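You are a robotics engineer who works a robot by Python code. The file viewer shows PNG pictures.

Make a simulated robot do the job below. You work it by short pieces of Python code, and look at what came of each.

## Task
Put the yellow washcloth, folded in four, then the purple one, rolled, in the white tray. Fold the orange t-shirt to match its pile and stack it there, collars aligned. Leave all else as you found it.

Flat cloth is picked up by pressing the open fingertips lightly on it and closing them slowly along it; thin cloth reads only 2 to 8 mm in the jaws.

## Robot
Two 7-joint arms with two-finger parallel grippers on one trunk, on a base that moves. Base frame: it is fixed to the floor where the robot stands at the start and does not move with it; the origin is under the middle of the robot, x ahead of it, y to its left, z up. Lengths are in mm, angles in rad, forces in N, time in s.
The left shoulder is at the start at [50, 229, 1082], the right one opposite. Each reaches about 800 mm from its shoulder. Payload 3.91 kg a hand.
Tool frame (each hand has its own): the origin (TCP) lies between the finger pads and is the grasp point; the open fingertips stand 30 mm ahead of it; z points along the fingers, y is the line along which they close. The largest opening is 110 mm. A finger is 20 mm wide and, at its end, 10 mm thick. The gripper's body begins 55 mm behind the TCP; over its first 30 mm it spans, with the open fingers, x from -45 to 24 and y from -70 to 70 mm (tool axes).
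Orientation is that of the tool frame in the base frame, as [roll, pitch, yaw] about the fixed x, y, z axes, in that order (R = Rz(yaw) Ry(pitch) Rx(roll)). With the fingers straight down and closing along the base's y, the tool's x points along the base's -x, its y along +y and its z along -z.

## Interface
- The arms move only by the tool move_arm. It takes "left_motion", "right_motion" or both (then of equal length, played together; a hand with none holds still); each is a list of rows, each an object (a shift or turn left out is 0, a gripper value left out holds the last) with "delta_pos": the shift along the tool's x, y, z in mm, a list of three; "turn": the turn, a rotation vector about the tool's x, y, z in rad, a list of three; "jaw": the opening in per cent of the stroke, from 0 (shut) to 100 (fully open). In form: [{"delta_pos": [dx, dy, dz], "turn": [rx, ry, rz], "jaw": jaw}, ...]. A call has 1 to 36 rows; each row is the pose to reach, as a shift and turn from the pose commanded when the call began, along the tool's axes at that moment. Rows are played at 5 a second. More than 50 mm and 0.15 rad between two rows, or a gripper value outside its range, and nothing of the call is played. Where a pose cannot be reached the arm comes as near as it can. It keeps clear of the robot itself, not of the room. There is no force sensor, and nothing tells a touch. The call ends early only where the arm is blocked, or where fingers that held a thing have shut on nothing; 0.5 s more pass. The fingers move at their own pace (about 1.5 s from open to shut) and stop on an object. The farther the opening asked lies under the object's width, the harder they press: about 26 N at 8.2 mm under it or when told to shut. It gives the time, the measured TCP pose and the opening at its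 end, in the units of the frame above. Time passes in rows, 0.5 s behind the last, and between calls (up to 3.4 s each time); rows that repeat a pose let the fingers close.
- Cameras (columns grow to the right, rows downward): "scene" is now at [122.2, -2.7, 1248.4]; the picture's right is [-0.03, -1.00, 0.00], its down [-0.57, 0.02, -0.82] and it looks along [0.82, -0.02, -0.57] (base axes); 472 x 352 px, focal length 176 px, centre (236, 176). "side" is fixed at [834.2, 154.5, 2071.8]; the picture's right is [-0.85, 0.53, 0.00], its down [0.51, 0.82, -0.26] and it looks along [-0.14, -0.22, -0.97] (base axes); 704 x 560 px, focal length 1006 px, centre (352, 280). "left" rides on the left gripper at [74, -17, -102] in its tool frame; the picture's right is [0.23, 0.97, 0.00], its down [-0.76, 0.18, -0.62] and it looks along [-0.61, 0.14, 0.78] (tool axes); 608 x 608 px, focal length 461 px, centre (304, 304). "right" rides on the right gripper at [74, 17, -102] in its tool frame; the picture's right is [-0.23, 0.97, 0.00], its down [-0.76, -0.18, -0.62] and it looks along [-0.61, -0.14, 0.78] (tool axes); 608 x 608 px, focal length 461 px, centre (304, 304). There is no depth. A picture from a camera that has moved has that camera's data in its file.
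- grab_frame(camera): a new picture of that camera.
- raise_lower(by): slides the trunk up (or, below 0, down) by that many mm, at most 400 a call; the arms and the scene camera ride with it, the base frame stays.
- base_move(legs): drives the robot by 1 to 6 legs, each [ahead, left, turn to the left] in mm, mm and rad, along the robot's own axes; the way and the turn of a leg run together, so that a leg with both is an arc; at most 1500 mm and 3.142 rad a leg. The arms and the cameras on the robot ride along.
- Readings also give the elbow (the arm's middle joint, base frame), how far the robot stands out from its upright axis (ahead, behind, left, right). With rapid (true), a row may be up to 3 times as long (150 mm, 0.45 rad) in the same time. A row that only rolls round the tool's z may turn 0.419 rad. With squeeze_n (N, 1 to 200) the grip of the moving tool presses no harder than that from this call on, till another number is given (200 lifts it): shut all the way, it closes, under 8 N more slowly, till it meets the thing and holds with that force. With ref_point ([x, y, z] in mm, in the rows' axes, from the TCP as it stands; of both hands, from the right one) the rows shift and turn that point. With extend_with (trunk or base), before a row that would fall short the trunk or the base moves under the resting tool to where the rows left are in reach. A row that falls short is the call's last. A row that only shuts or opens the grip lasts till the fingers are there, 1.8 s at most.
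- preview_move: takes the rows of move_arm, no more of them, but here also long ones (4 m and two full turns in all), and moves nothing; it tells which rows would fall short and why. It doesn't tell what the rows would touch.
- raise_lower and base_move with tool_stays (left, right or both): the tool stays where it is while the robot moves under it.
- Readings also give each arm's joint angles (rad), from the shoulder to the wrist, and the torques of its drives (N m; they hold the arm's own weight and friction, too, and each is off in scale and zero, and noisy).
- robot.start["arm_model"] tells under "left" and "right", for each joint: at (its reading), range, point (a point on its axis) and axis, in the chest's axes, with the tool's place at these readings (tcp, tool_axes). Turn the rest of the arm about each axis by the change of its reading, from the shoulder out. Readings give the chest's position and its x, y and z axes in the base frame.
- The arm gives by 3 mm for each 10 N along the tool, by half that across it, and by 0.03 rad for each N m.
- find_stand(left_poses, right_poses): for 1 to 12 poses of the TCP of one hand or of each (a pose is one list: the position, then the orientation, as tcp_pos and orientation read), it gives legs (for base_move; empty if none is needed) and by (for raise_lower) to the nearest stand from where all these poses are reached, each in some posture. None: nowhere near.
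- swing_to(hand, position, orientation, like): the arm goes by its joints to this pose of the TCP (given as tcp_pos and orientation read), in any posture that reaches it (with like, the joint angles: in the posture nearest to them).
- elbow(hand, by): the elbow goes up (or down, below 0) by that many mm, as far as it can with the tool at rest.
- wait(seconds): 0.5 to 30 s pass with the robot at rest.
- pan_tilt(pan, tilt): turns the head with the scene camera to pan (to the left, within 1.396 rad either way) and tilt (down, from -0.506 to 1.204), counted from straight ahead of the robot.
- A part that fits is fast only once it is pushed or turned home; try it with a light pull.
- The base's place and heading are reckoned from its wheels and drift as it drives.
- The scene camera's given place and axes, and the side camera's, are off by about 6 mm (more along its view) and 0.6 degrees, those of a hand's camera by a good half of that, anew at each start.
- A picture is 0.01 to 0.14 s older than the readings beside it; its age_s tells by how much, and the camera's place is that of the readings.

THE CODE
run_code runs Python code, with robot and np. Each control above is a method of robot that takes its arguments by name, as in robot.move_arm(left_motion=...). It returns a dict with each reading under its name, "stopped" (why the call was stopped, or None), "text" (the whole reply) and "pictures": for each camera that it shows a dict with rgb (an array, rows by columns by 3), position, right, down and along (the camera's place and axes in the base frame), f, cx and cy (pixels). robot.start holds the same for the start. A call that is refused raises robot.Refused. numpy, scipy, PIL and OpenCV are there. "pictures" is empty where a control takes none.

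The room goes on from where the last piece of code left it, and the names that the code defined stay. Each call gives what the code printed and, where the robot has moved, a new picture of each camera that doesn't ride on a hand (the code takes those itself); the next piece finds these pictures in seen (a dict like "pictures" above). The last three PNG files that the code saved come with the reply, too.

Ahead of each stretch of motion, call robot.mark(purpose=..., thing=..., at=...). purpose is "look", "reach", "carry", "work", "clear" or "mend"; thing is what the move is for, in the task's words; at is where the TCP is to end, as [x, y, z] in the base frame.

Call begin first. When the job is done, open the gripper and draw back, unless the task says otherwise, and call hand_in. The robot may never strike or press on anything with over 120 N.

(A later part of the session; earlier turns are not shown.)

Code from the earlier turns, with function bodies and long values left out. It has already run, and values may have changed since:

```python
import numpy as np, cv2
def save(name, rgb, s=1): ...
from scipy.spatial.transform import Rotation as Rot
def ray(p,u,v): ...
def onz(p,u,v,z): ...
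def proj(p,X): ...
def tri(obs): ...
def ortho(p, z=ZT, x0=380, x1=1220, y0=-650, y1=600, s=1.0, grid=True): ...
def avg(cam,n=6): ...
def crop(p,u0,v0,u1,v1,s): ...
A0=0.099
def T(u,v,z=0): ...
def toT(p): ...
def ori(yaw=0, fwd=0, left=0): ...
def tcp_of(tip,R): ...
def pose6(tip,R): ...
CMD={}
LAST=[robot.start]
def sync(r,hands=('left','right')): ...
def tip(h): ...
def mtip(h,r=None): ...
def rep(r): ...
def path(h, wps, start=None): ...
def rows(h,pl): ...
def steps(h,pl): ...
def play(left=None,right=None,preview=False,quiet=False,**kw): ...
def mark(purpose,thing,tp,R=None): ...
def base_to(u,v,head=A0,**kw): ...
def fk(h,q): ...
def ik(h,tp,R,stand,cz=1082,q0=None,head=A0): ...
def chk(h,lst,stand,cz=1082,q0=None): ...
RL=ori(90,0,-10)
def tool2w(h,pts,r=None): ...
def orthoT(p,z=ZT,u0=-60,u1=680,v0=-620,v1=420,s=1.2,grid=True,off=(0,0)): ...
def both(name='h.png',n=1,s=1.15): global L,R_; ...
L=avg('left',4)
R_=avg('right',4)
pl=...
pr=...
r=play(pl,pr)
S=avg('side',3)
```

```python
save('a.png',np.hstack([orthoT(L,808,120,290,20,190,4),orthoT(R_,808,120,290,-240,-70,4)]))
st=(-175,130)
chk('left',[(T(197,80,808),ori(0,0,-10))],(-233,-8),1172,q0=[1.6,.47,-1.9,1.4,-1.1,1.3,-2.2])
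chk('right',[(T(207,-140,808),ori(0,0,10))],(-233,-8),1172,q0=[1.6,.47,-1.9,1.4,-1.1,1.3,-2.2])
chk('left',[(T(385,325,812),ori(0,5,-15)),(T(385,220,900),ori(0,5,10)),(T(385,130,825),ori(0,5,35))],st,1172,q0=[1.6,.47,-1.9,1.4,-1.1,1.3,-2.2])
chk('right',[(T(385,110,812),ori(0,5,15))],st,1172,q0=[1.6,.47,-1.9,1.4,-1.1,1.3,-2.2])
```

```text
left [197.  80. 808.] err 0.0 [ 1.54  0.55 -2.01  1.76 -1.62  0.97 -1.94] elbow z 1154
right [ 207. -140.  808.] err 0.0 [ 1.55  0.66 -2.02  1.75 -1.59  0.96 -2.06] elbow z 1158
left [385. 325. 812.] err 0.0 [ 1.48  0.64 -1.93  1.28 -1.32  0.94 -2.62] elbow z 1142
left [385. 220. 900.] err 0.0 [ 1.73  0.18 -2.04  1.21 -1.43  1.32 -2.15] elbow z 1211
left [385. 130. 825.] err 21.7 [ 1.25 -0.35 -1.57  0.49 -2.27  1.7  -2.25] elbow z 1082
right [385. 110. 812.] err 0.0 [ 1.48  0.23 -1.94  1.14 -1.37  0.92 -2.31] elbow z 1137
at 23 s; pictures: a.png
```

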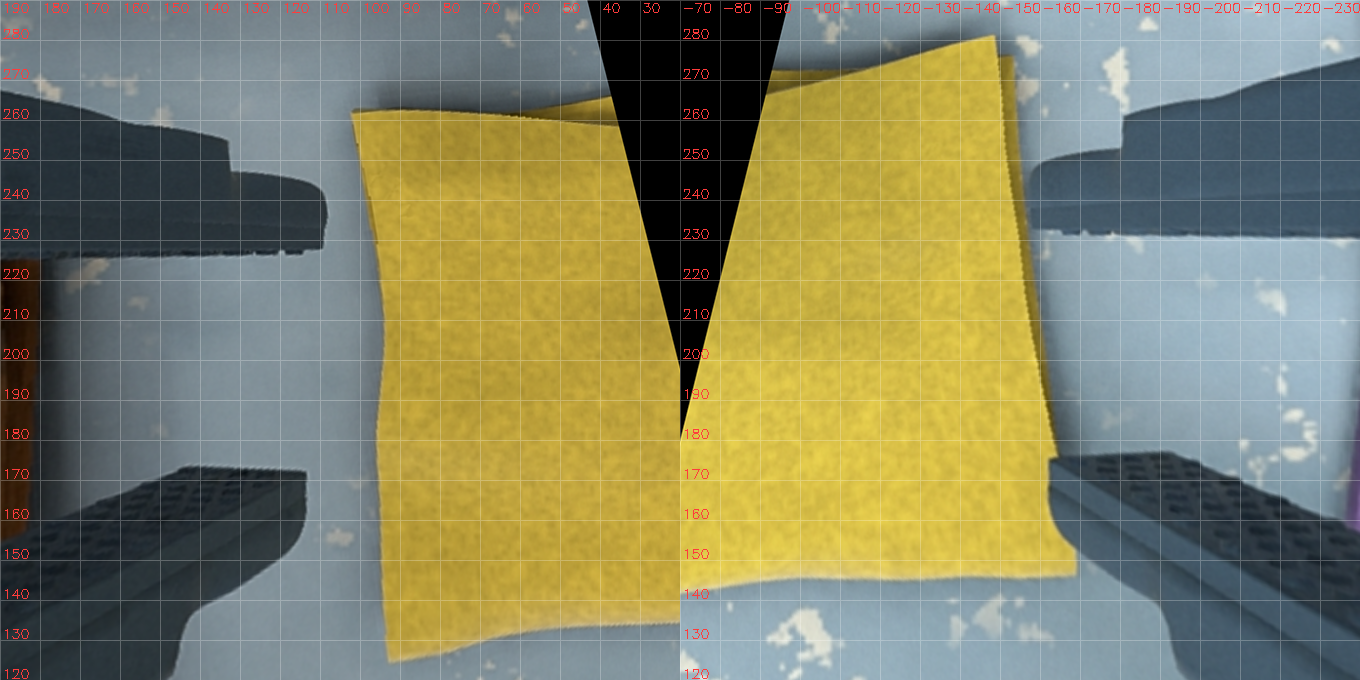

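```python
RL=ori(3,0,-8);RR=ori(7,0,8)
mark('reach','yellow washcloth',T(196,79,804),RL)
pl=path('left',[(10,T(200,82,850),ori(8,-1,-8),34),(3,T(196,79,812),RL),(2,T(196,79,804))])
pr=path('right',[(10,T(213,-146,850),ori(-6,-1,8),34),(3,T(210,-143.5,810),RR),(2,T(210,-143.5,801))])
print(steps('left',pl),steps('right',pr))
r=play(pl,pr);both()
```

```text
(np.float64(15.8), 0.149) (np.float64(16.5), 0.152)
Traceback (most recent call last):
  File "code18", line 7, in <module>
    r=play(pl,pr);both()
  File "code6", line 58, in play
    r=robot.move_arm(**{h+'_motion':rows(h,p[i:i+36]) for h,p in d.items()},**kw)
Refused: row 1 steps farther than a row can; nothing moved
at 23 s; pictures: scene, side
```

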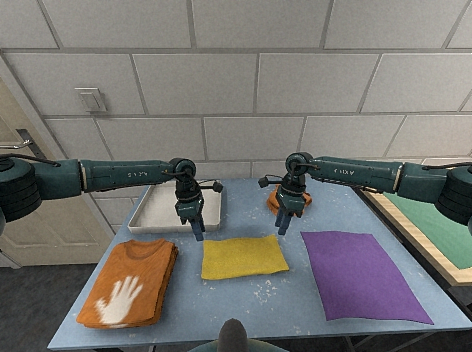

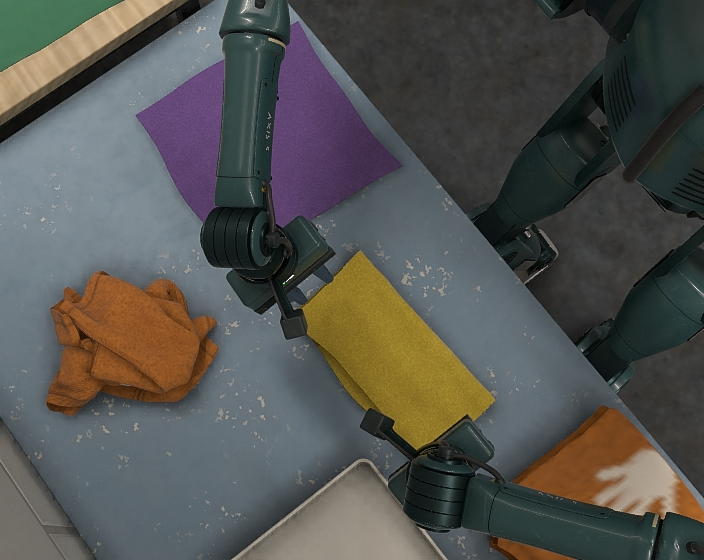

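```python
pl=path('left',[(11,T(200,82,850),ori(8,-1,-8),34),(3,T(196,79,812),RL),(2,T(196,79,804))])
pr=path('right',[(11,T(213,-146,850),ori(-4,-1,8),34),(3,T(210,-143.5,810),RR),(2,T(210,-143.5,801))])
print(steps('left',pl),steps('right',pr))
r=play(pl,pr);both()
```

```text
(np.float64(15.9), 0.135) (np.float64(16.6), 0.141)
t 26.7 stopped None base [237.0, -32.1, 0.109] chest z 1172.0
  left tip(T) [195.3  78.7 808. ] err [-0.6 -0.4  4. ] open 33.2 q [1.508, 0.515, -1.965, 1.74, -1.656, 1.028, -1.859] tq [11.46, -0.26, 2.94, -0.46, -0.2, -0.15, -0.06]
  right tip(T) [ 209.9 -143.   804.7] err [-0.1  0.5  3.7] open 33.0 q [1.408, 0.702, -1.841, 1.744, -1.696, 1.103, -2.194] tq [11.32, -0.07, 4.67, 0.52, 0.01, 0.07, 0.03]
at 27 s; pictures: scene, side, h.png
```

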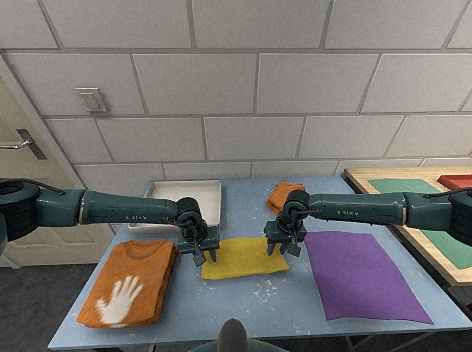

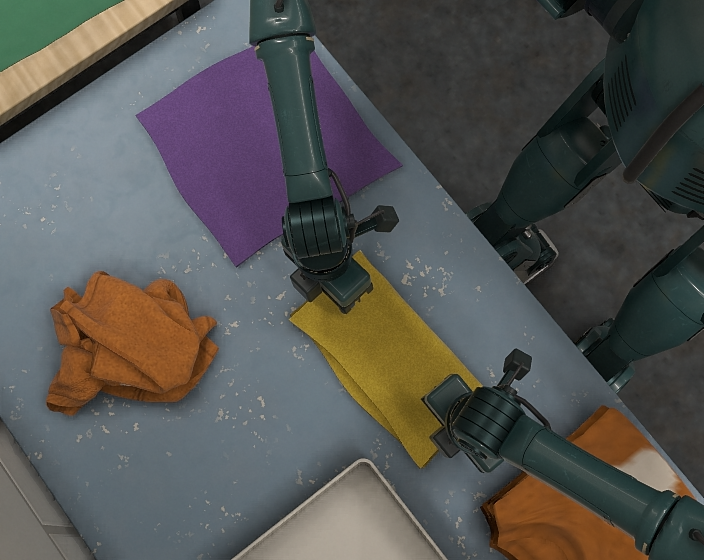

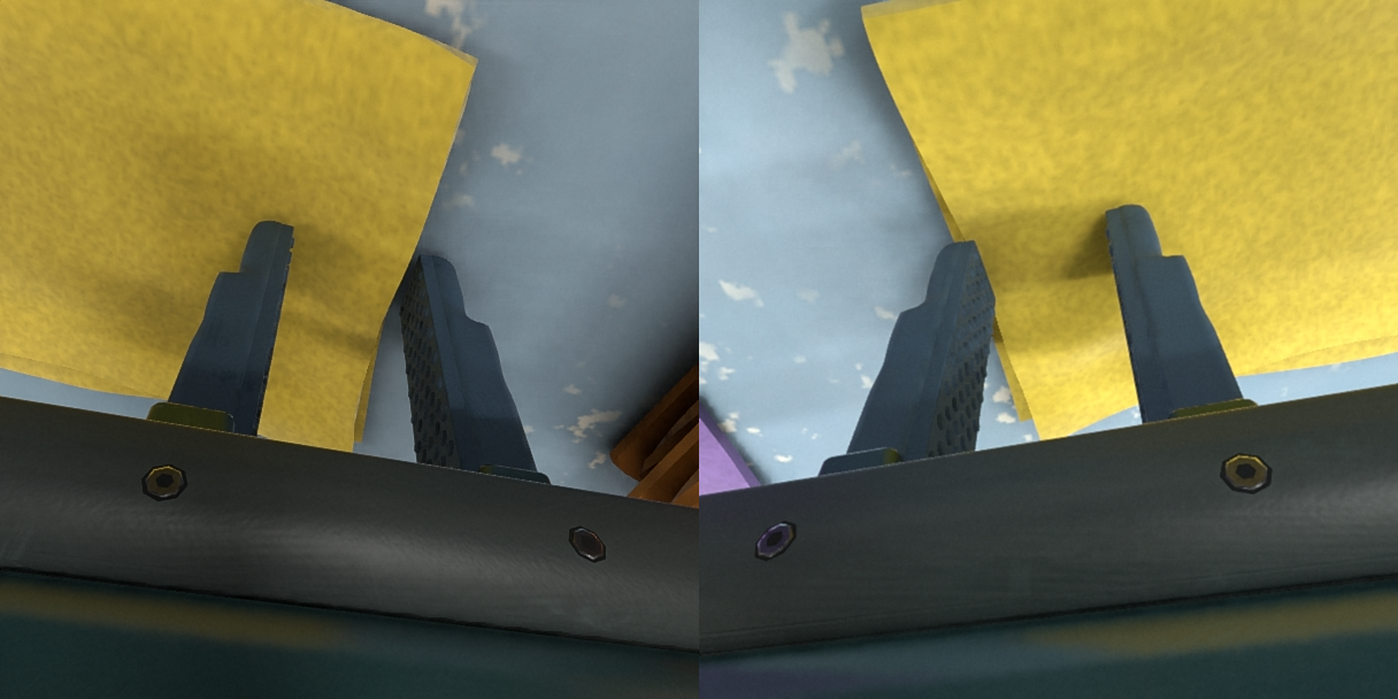

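```python
pl=path('left',[(7,T(196.5,68,805),ori(3,0,-14),8),(2,None,None,0)])
pr=path('right',[(7,T(209,-132.5,802),ori(7,0,14),8),(2,None,None,0)])
r=play(pl,pr);both()
```

```text
t 29.6 stopped None base [237.1, -32.1, 0.109] chest z 1171.7
  left tip(T) [196.3  68.1 808.6] err [-0.2  0.1  3.6] open 9.5 q [1.475, 0.557, -1.934, 1.751, -1.642, 0.948, -1.906] tq [11.09, 0.36, 2.6, 0.39, 0.06, 0.07, -0.11]
  right tip(T) [ 208.6 -132.2  804.1] err [-0.5  0.2  2.1] open 0.0 q [1.372, 0.737, -1.806, 1.747, -1.656, 1.026, -2.251] tq [11.65, 1.05, 5.34, 1.46, 0.13, -0.16, 0.03]
at 30 s; pictures: scene, side, h.png
```

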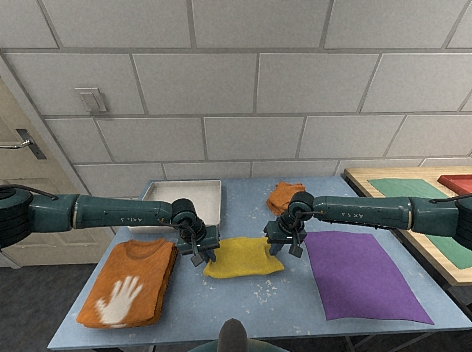

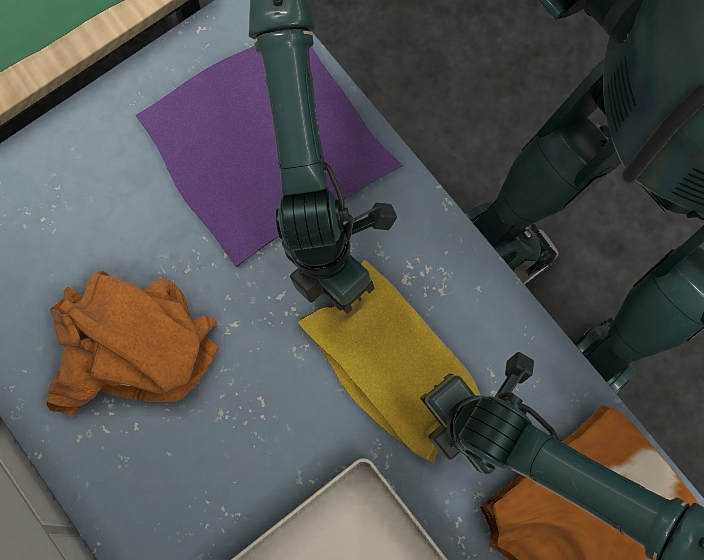

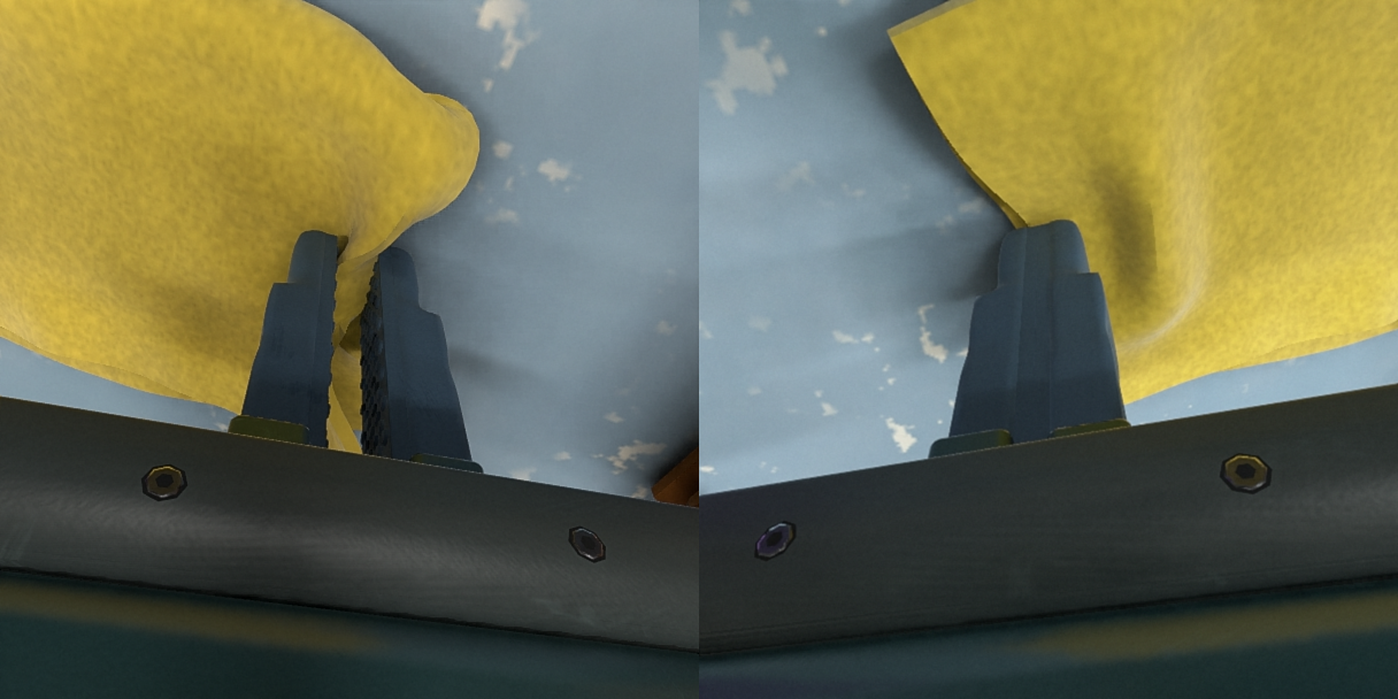

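```python
mark('mend','yellow washcloth',T(209,-130,804),RR)
r=play(right=path('right',[(2,T(209,-133,818),ori(7,0,10),6),(3,T(210,-135,826),ori(7,0,3),36)]));both()
save('a.png',orthoT(R_,808,120,290,-220,-50,4))
```

```text
t 31.1 stopped None base [237.1, -32.1, 0.109] chest z 1171.8
  left tip(T) [196.3  68.  808.6] err [-0.2 -0.   3.6] open 9.5 q [1.475, 0.557, -1.934, 1.751, -1.642, 0.948, -1.906] tq [10.93, 0.37, 3.02, 0.15, 0.06, 0.09, -0.09]
  right tip(T) [ 209.8 -134.1  827.8] err [-0.3  0.9  1.8] open 35.6 q [1.468, 0.639, -1.836, 1.758, -1.695, 1.218, -2.112] tq [13.14, -0.14, 5.89, 0.16, 0.01, 0.12, 0.05]
at 31 s; pictures: scene, side, h.png, a.png
```

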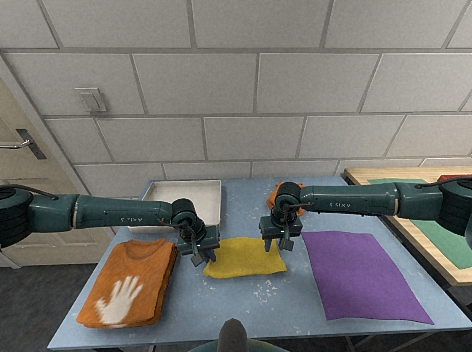

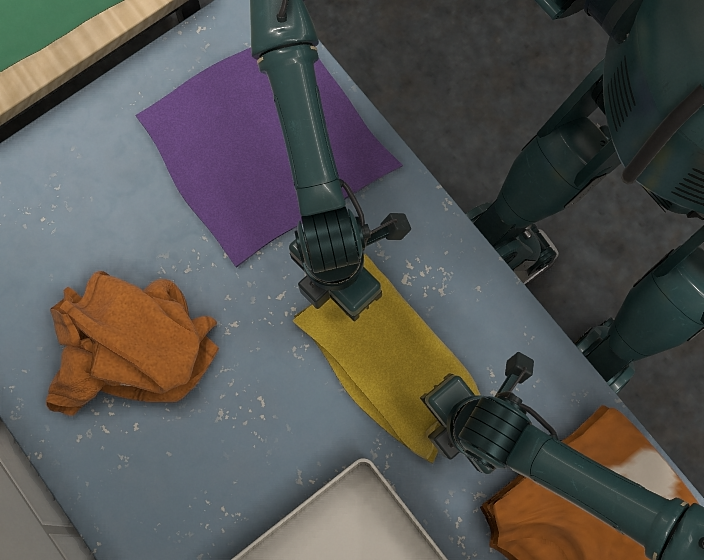

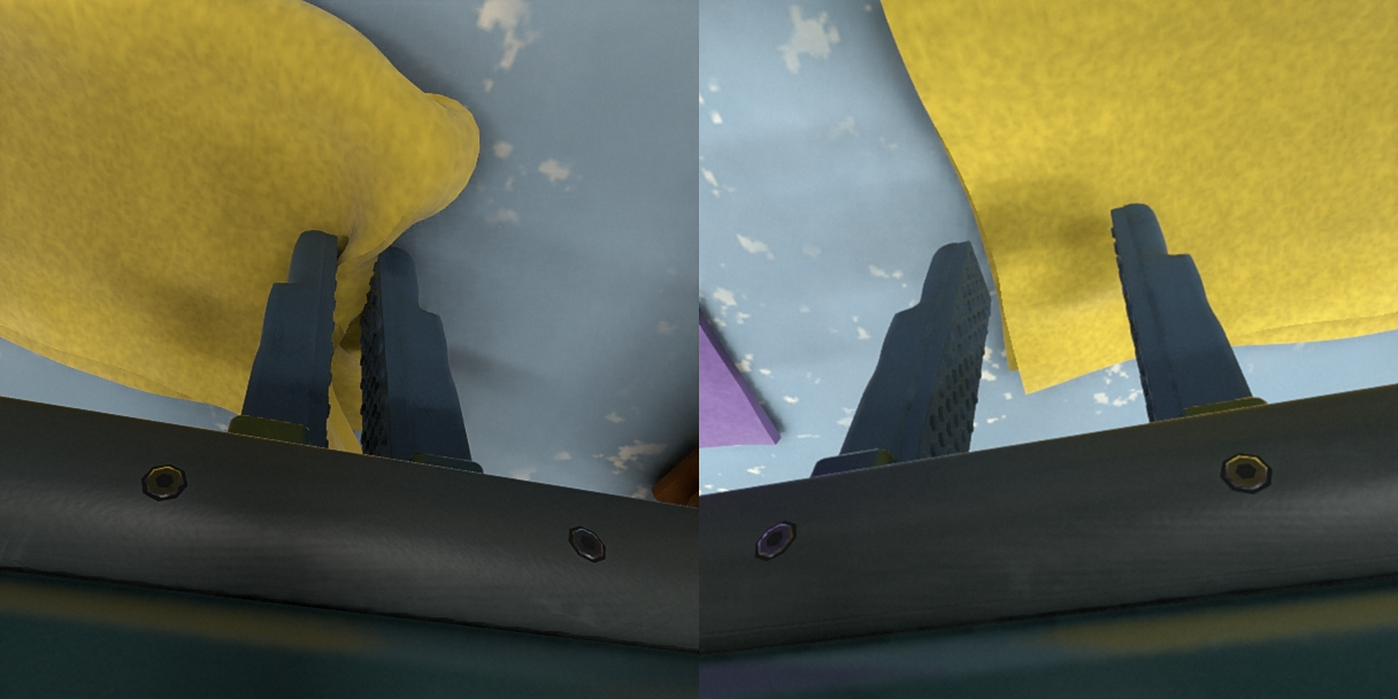

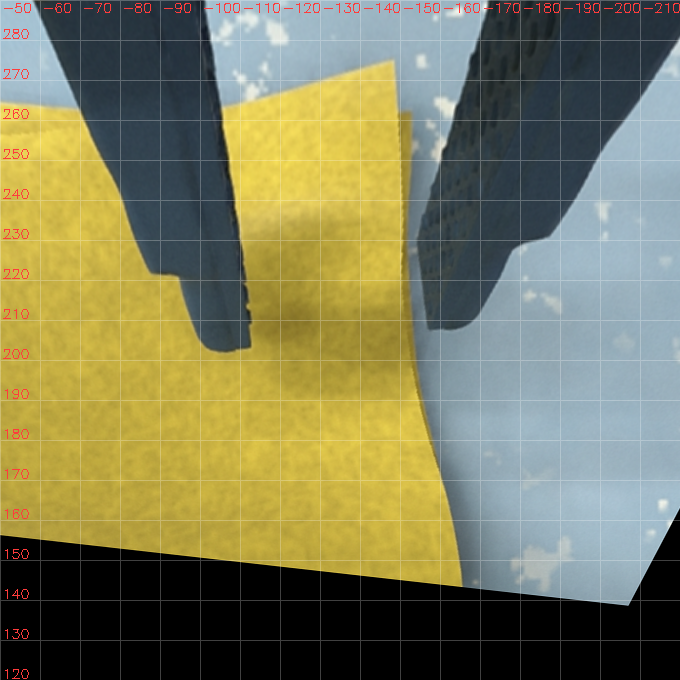

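```python
pr=path('right',[(2,T(208,-137.5,810),ori(5,0,5),36),(2,T(208,-137.5,801.5))])
pr+=path('right',[(8,T(207,-126,802),ori(5,0,8),8),(2,None,None,0)],start=pr[-1])
r=play(right=pr);both()
```

```text
t 34.2 stopped None base [237.1, -32.1, 0.109] chest z 1171.8
  left tip(T) [196.3  68.  808.6] err [-0.2  0.   3.6] open 9.5 q [1.475, 0.557, -1.934, 1.751, -1.642, 0.948, -1.906] tq [10.97, 0.4, 2.82, 0.19, 0.1, 0.12, -0.11]
  right tip(T) [ 206.3 -125.4  804.4] err [-0.8  0.6  2.4] open 8.6 q [1.396, 0.663, -1.826, 1.747, -1.717, 1.114, -2.11] tq [11.37, 0.6, 5.24, 0.87, 0.1, 0.01, -0.02]
at 34 s; pictures: scene, side, h.png
```

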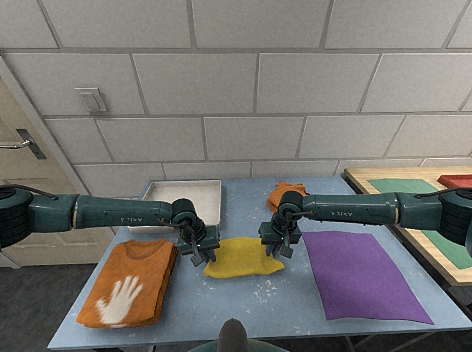

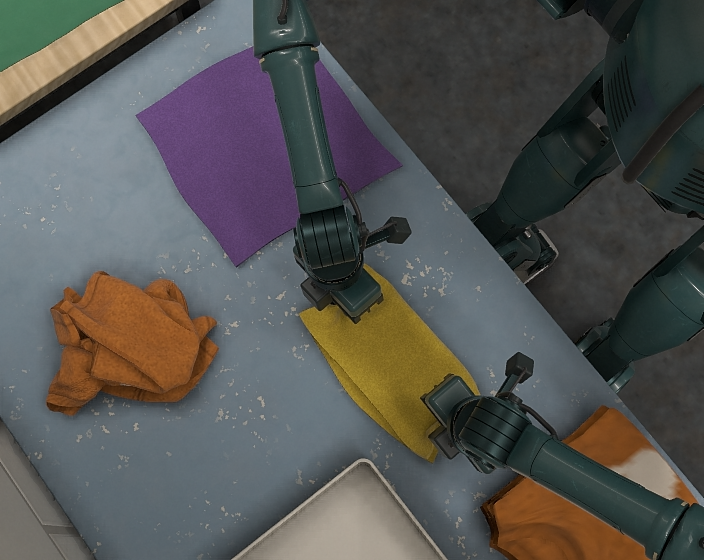

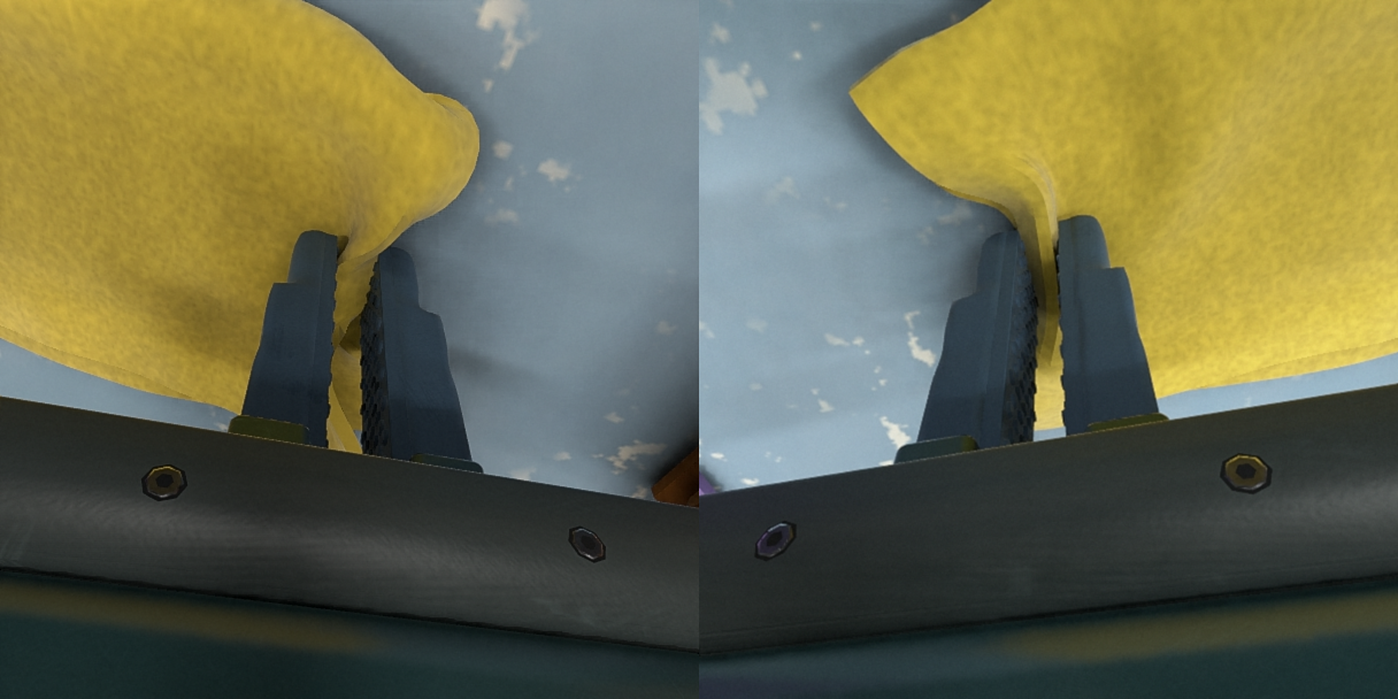

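```python
mark('carry','yellow washcloth',T(385,310,815),RL)
pl=path('left',[(2,T(198,70,835)),(4,T(215,95,900),ori(0,0,-18))])
pr=path('right',[(2,T(207,-125,831)),(4,T(215,-101,896),ori(2,0,18))])
r=play(pl,pr)
r=base_to(-168,78,head=A0+0.01)
both()
```

```text
t 36.4 stopped None base [237.1, -32.1, 0.109] chest z 1172.0
  left tip(T) [214.   95.3 901. ] err [-1.   0.2  1. ] open 9.1 q [1.621, 0.702, -1.831, 1.808, -1.426, 1.07, -2.107] tq [13.78, -0.13, 5.26, -0.38, 0.07, -0.3, -0.08]
  right tip(T) [ 214.3 -100.4  897.3] err [-0.8  0.5  1.3] open 7.9 q [1.504, 0.733, -1.693, 1.817, -1.506, 1.147, -2.121] tq [12.45, 0.74, 6.34, 0.47, 0.09, -0.29, 0.04]
t 38.1 stopped None base [288.8, 66.6, 0.101] chest z 1172.3
  left tip(T) [278.3 182.  901. ] err [0. 0. 0.] open 9.1 q [1.618, 0.705, -1.829, 1.812, -1.426, 1.063, -2.108] tq [13.78, 0.47, 5.59, -0.55, 0.22, -0.35, -0.15]
  right tip(T) [278.4 -13.4 896.8] err [0. 0. 0.] open 7.9 q [1.504, 0.733, -1.693, 1.819, -1.506, 1.147, -2.121] tq [12.71, 0.31, 6.41, 0.57, 0.2, -0.18, -0.02]
 stand(T) [-171.7   84.     0. ] [490.0, 300.0, 480.0, 480.0]
at 38 s; pictures: scene, side, h.png
```

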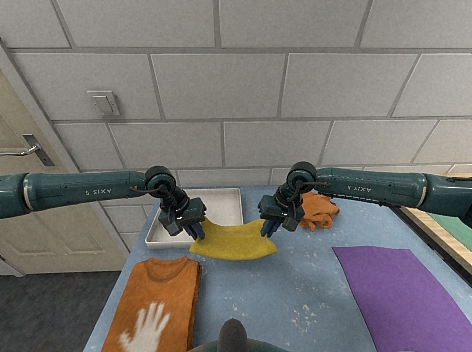

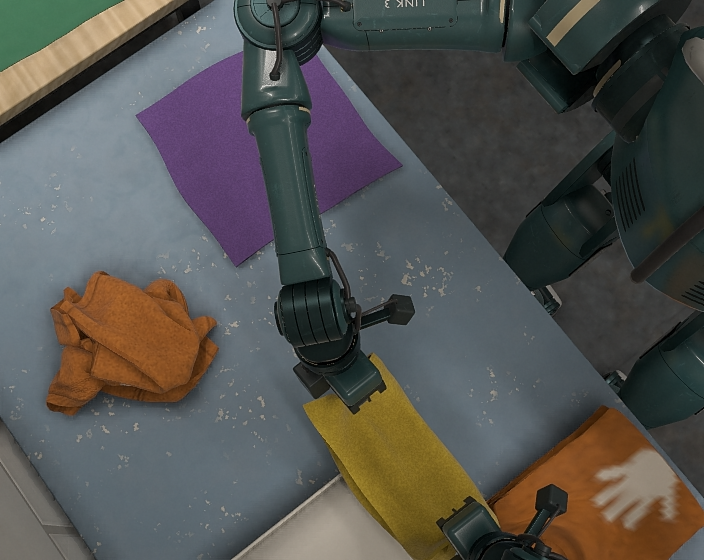

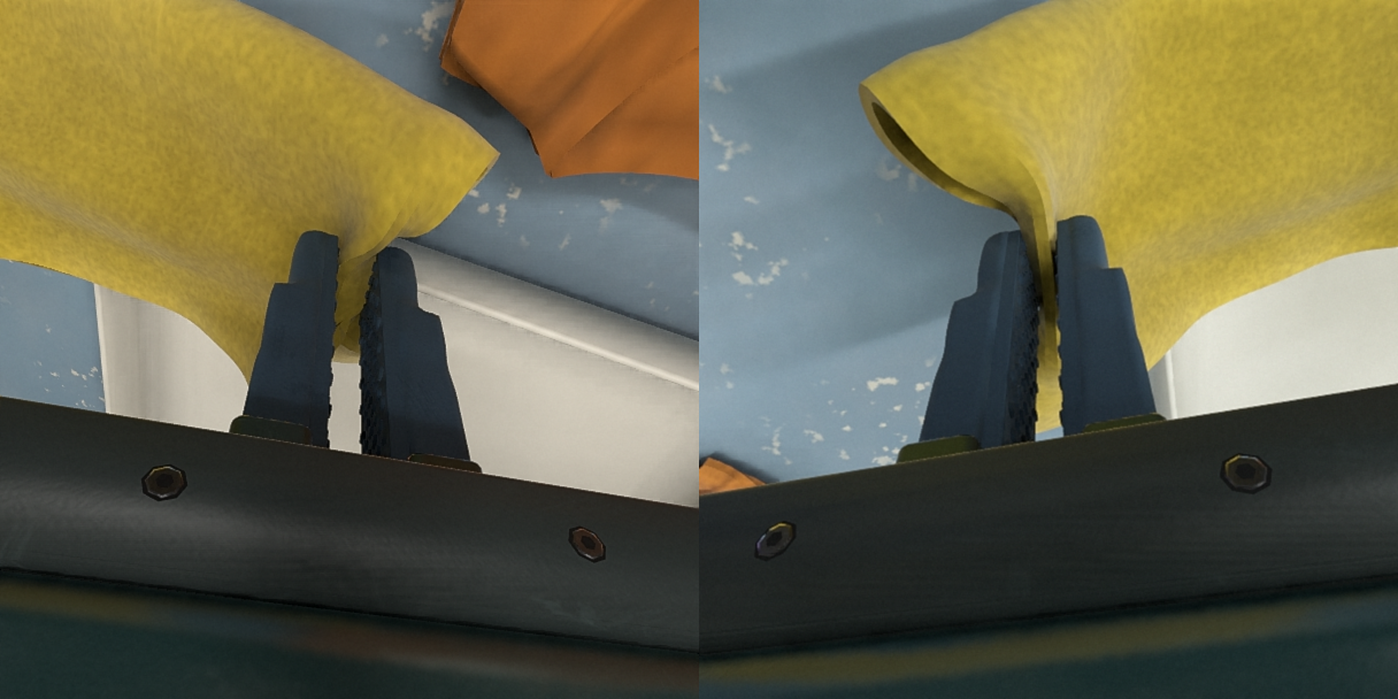

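```python
C=avg('scene',3)
print([toT(onz(L,a/1.15,b/1.15,834)) for a,b in [(420,285),(698,386),(96,290),(105,410)]])
print([toT(onz(R_,(a-699)/1.15,b/1.15,831)) for a,b in [(1161,370),(1170,415)]])
save('a.png',orthoT(C,834,200,640,-50,450,2))
pl=path('left',[(5,T(385,298,880),ori(0,0,-18)),(4,T(398,312,830)),(2,T(390,312,816))])
pr=path('right',[(5,T(388,101,876),ori(2,0,18)),(4,T(401,115,826)),(2,T(393,115,812))])
r=play(pl,pr,preview=True)
```

```text
[array([311.9, 200.1, 834. ]), array([311.3, 315.6, 834. ]), array([381.2,  40.4, 834. ]), array([473.,  40., 834.])]
[array([395.1,  47.8, 831. ]), array([431.1,  50.9, 831. ])]
{'left': (np.float64(44.8), 0.001), 'right': (np.float64(45.0), 0.001)} 11
every row is in reach
at 38 s; pictures: scene, side, a.png
```

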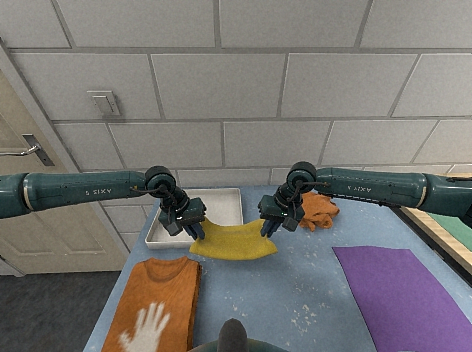

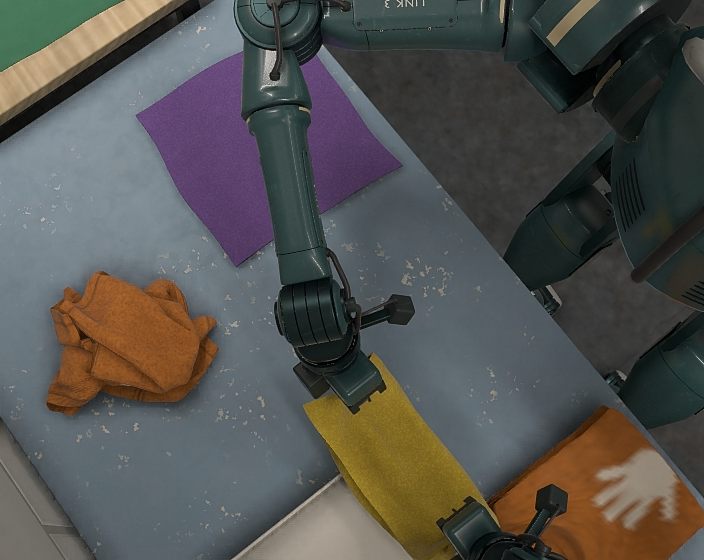

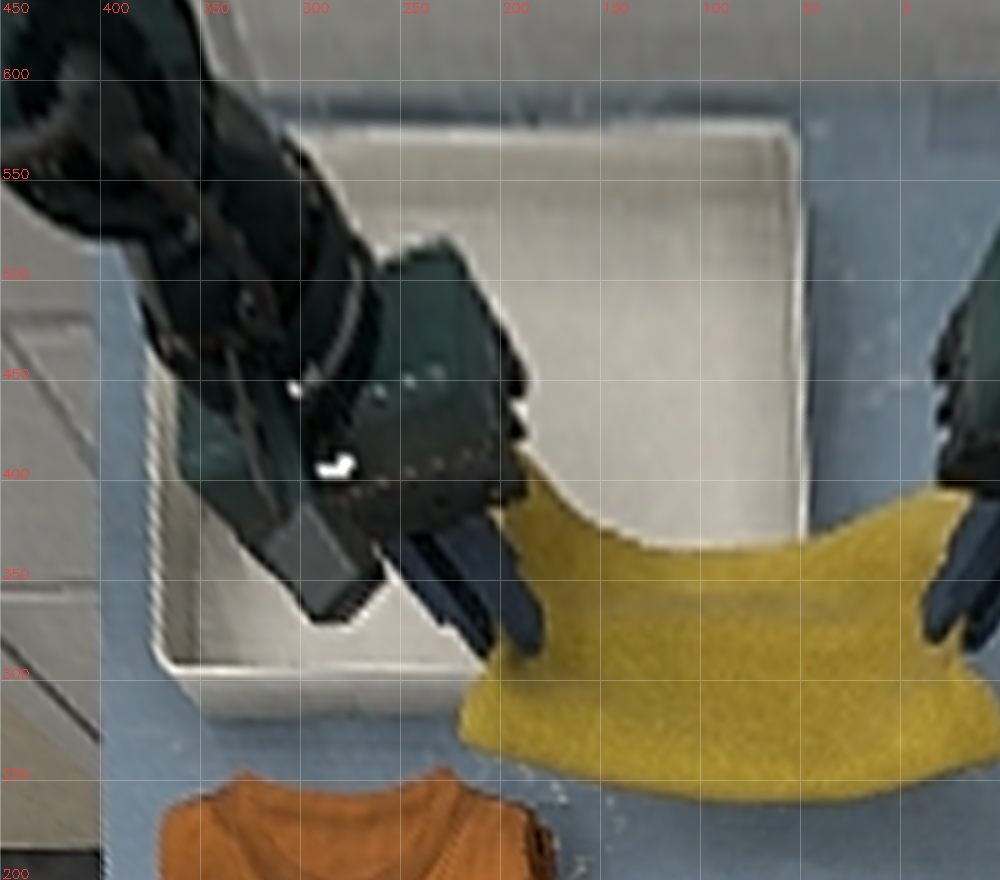

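```python
pl=path('left',[(6,T(385,298,880),ori(0,0,-18)),(4,T(398,312,830)),(2,T(391,312,817))])
pr=path('right',[(6,T(388,101,876),ori(2,0,18)),(4,T(401,115,826)),(2,T(394,115,813))])
r=play(pl,pr,quiet=True)
mark('clear','yellow washcloth',T(260,-120,950))
pr=path('right',[(2,T(394,107,817),None,28),(2,T(392,92,862),None,32),(8,T(260,-130,950),ori(-25,5,10),40)])
r=play(right=pr);both();C=avg('scene',3);save('a.png',orthoT(C,810,250,640,0,420,2.5))
```

```text
Traceback (most recent call last):
  File "code25", line 7, in <module>
    r=play(right=pr);both();C=avg('scene',3);save('a.png',orthoT(C,810,250,640,0,420,2.5))
  File "code6", line 58, in play
    r=robot.move_arm(**{h+'_motion':rows(h,p[i:i+36]) for h,p in d.items()},**kw)
Refused: row 12 steps farther than a row can; nothing moved
at 41 s; pictures: scene, side
```

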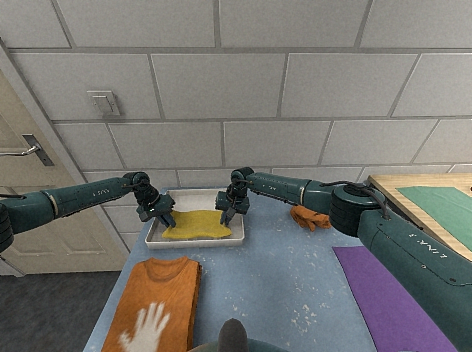

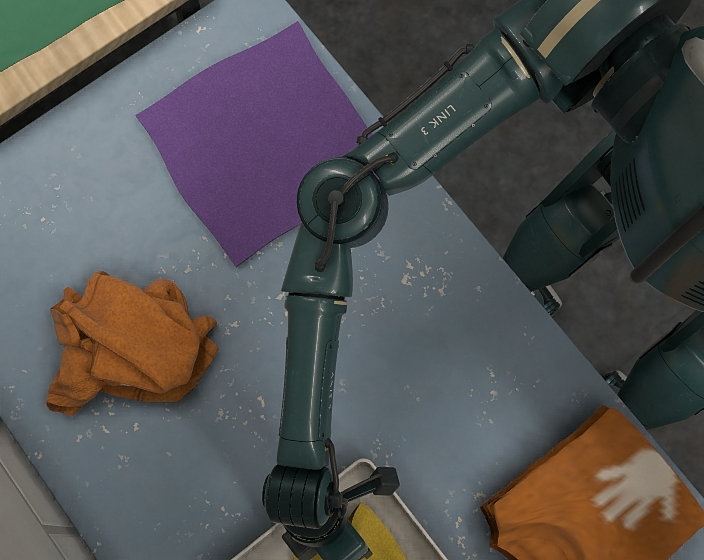

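```python
_play=play
def play(left=None,right=None,lim=(47,0.142),**kw):
    d={h:list(p) for h,p in (('left',left),('right',right)) if p is not None}
    n=max(len(p) for p in d.values())
    for h in d: d[h]=[(tip(h),CMD[h][1],CMD[h][2])]+d[h]+[d[h][-1]]*(n-len(d[h]))
    out={h:[] for h in d}
    for i in range(n):
        k=1
        for h in d:
            a,b=d[h][i],d[h][i+1]
            k=max(k,int(np.ceil(np.linalg.norm(tcp_of(a[0],a[1])-tcp_of(b[0],b[1]))/lim[0])),int(np.ceil((a[1].inv()*b[1]).magnitude()/lim[1])))
        for h in d:
            a,b=d[h][i],d[h][i+1];w=(a[1].inv()*b[1]).as_rotvec()
            for j in range(1,k+1):
                f=j/k;out[h].append((a[0]+(b[0]-a[0])*f,a[1]*Rot.from_rotvec(w*f),a[2]+(b[2]-a[2])*f))
    return _play(**out,**kw)
rep(LAST[0]);both()
```

```text
t 41.0 stopped None base [289.0, 66.9, 0.101] chest z 1171.8
  left tip(T) [390.9 312.2 817.6] err [-0.1  0.2  0.6] open 9.1 q [1.408, 0.67, -1.785, 1.14, -1.239, 1.103, -2.794] tq [15.26, 1.45, 4.14, -0.24, 0.12, -0.16, -0.07]
  right tip(T) [394.  114.8 813.2] err [-0.  -0.2  0.2] open 7.9 q [1.326, 0.105, -1.656, 0.908, -1.464, 1.11, -2.424] tq [16.41, -0.69, 4.75, 0.98, 0.27, -0.2, 0.02]
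at 41 s; pictures: h.png
```

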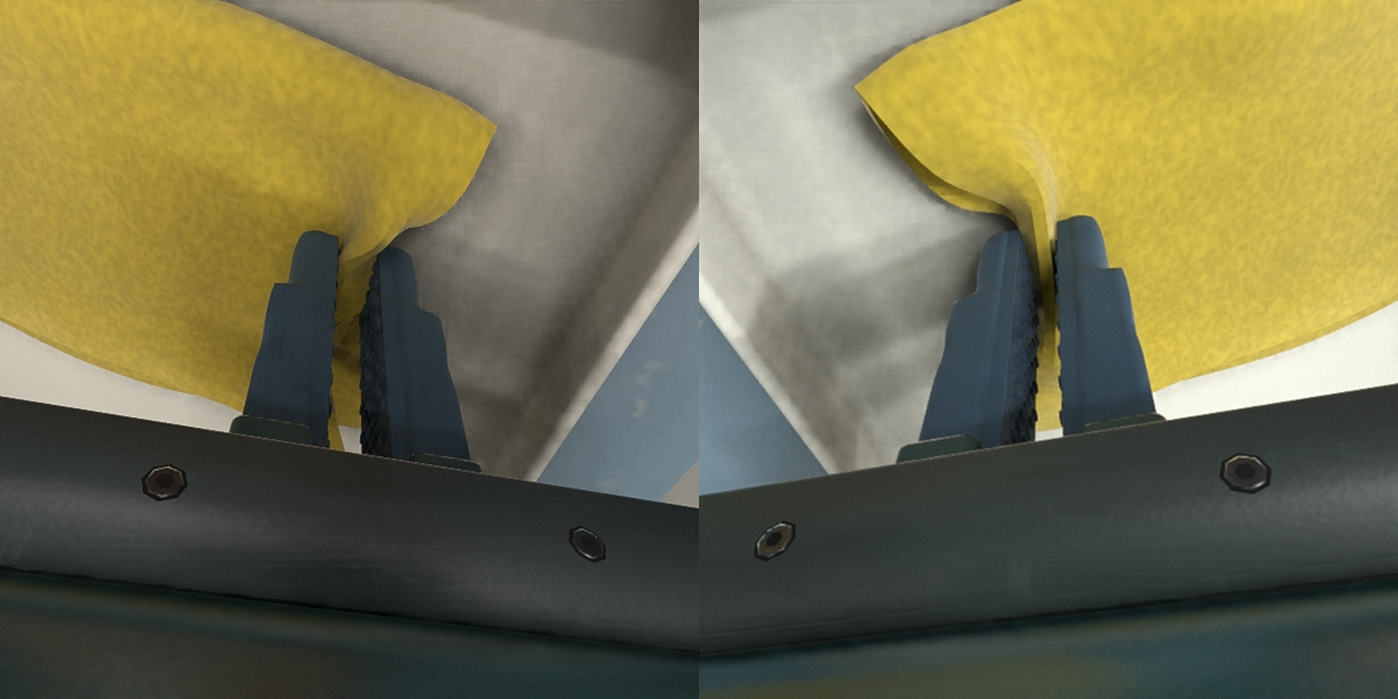

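```python
mark('clear','yellow washcloth',T(260,-130,950))
pr=path('right',[(2,T(394,107,817),None,28),(2,T(392,92,862),None,32),(8,T(260,-130,950),ori(-25,5,10),40)])
r=play(right=pr,quiet=True)
mark('work','yellow washcloth',T(392,125,828))
pl=path('left',[(3,T(391,295,850),ori(0,0,-10)),(4,T(392,225,898),ori(0,0,8))])
r=play(pl);both();C=avg('scene',3);save('a.png',orthoT(C,810,250,640,0,420,2.5))
```

```text
t 46.8 stopped None base [289.0, 66.9, 0.101] chest z 1174.2
  left tip(T) [392.5 224.  898.1] err [ 0.6 -0.9  0.1] open 9.3 q [1.655, 0.311, -1.925, 1.178, -1.461, 1.401, -2.3] tq [17.22, 0.39, 4.32, -1.47, -0.16, 0.02, -0.05]
  right tip(T) [ 260.1 -130.1  950.2] err [ 0.1 -0.1  0.2] open 38.8 q [1.656, 1.052, -1.702, 2.014, -1.524, 1.309, -1.752] tq [10.51, -0.27, 6.32, -0.21, 0.08, -0.14, -0.02]
at 47 s; pictures: scene, side, h.png, a.png
```

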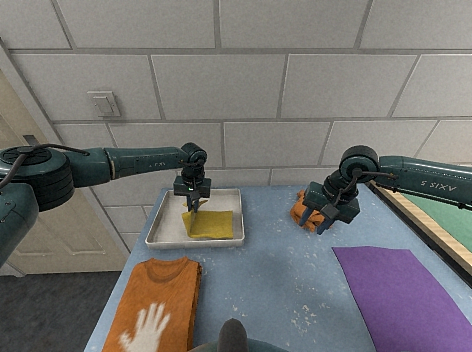

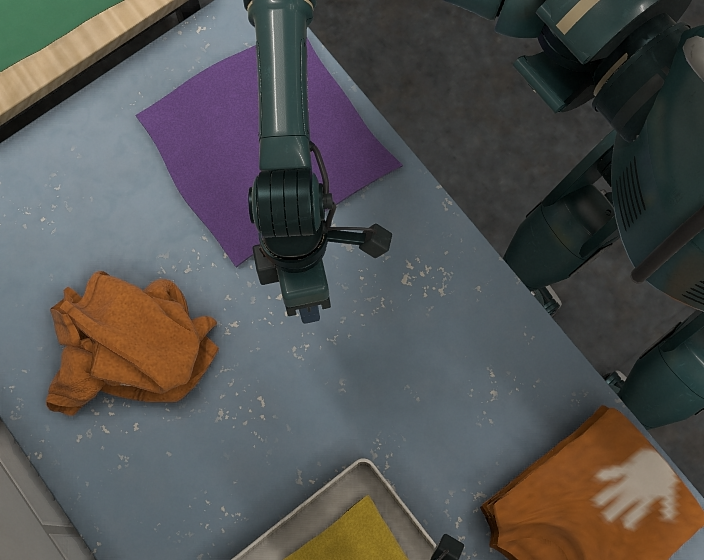

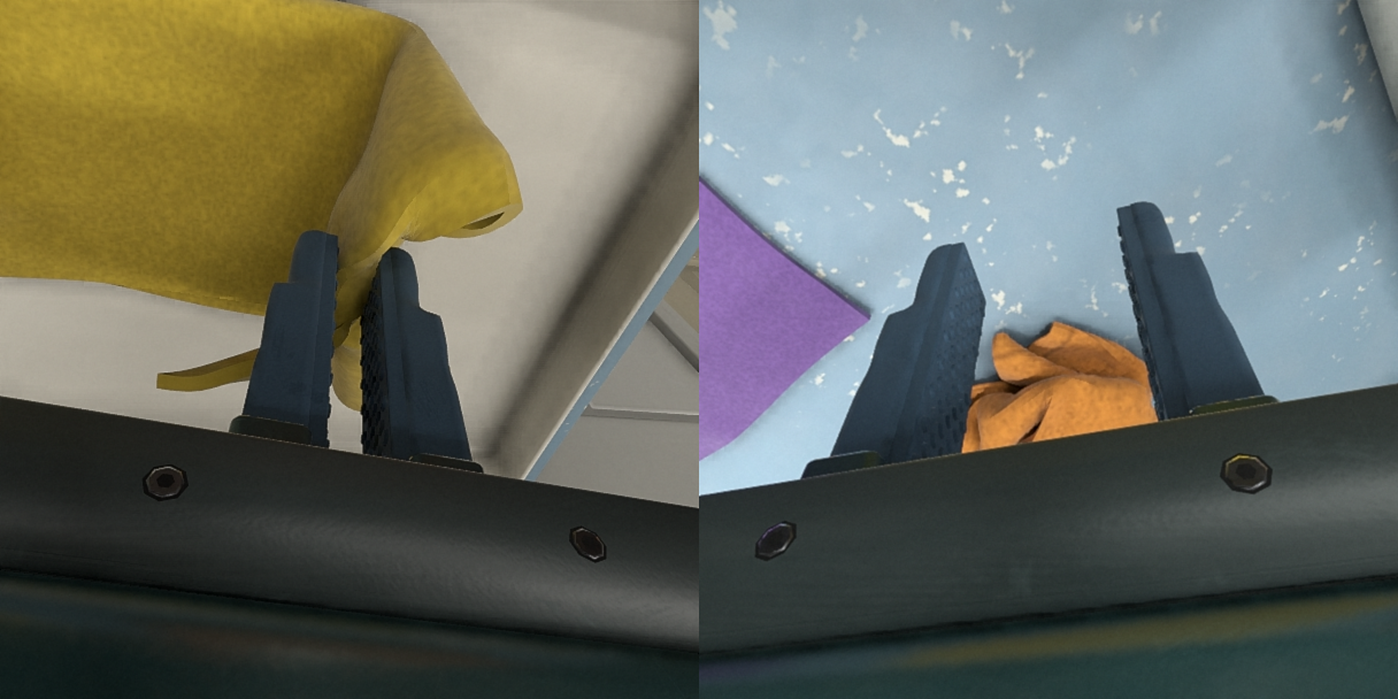

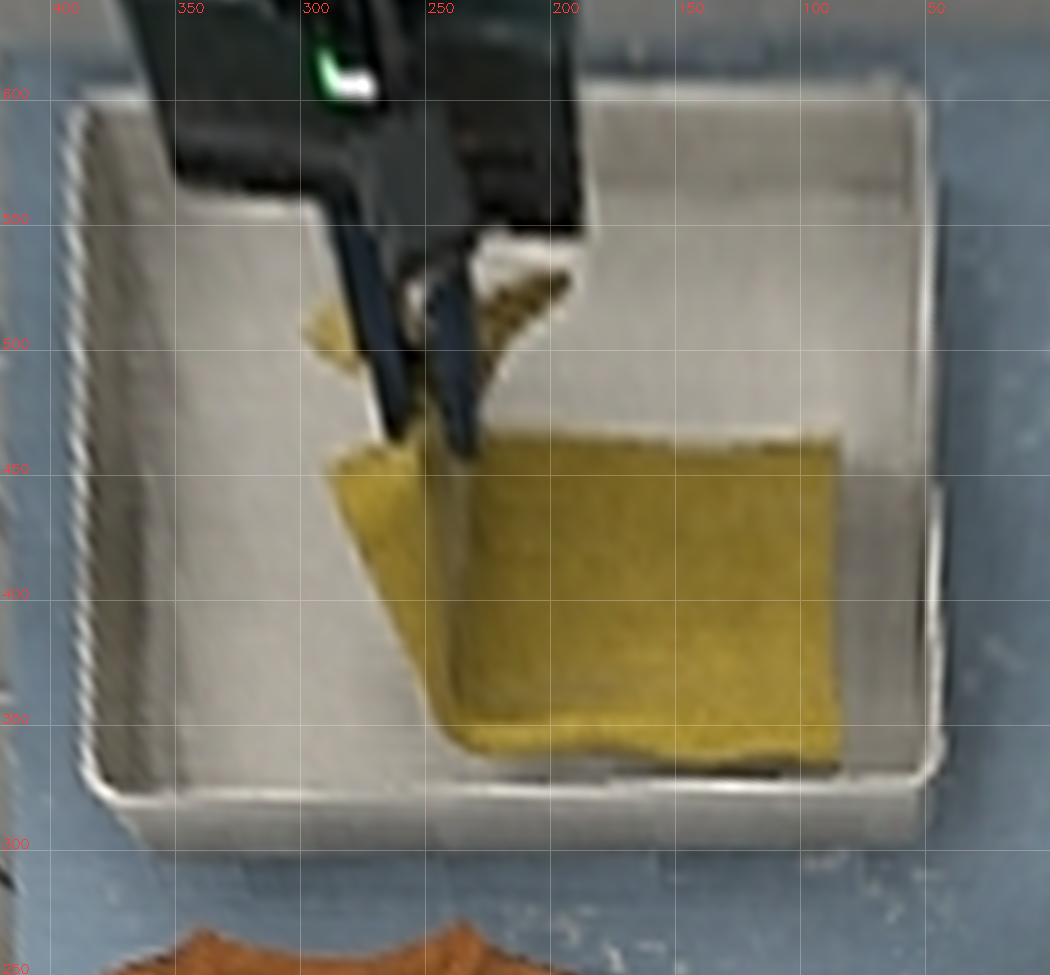

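```python
pl=path('left',[(3,T(392,168,882),ori(0,3,24)),(4,T(392,119,830),ori(0,5,38))])
r=play(pl,preview=True)
if 'every row' in r['text']:
    r=play(pl);both();C=avg('scene',3);S=avg('side',3);save('a.png',np.hstack([orthoT(C,815,280,540,20,300,2.5),orthoT(S,815,280,540,20,300,2.5)]))
```

```text
{'left': (np.float64(24.2), 0.095)} 7
left hand would fall short: row 7 (row 7: joint 2 at its end (1 is at the shoulder); short by 16.0 mm and 0.052 rad; the last pose is in reach with the trunk moved by -50.0 mm; with extend_with the robot looks for a place from which the rows are in reach)
at 47 s; pictures: scene, side
```

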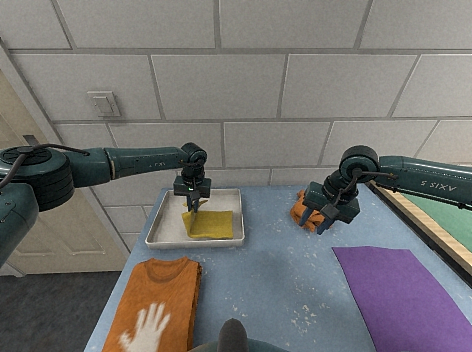

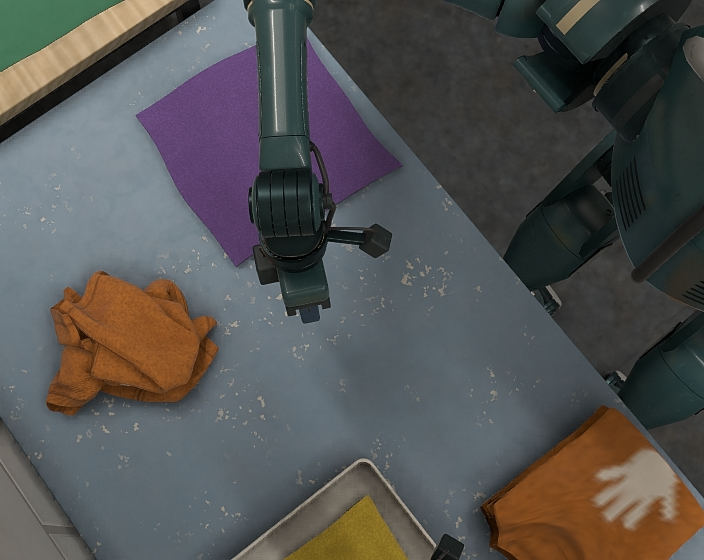

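```python
pl=path('left',[(3,T(392,168,882),ori(0,5,20)),(4,T(392,119,829),ori(0,10,31))])
r=play(pl,preview=True)
if 'every row' in r['text']:
    r=play(pl);both();C=avg('scene',3);S=avg('side',3);save('a.png',np.hstack([orthoT(C,815,280,540,20,300,2.5),orthoT(S,815,280,540,20,300,2.5)]))
```

```text
{'left': (np.float64(23.5), 0.076)} 7
every row is in reach
t 48.8 stopped None base [288.9, 66.9, 0.101] chest z 1171.8
  left tip(T) [393.3 118.7 828.7] err [ 1.3 -0.2 -0.3] open 9.6 q [1.431, -0.284, -2.082, 0.641, -1.719, 1.539, -2.101] tq [16.5, -0.27, 2.18, -1.72, -0.33, 0.21, -0.06]
  right tip(T) [ 260.2 -130.   950.2] err [0.2 0.  0.2] open 38.8 q [1.662, 1.052, -1.7, 2.014, -1.52, 1.314, -1.752] tq [10.78, 0.0, 6.37, -0.27, 0.17, 0.0, -0.03]
at 49 s; pictures: scene, side, h.png, a.png
```

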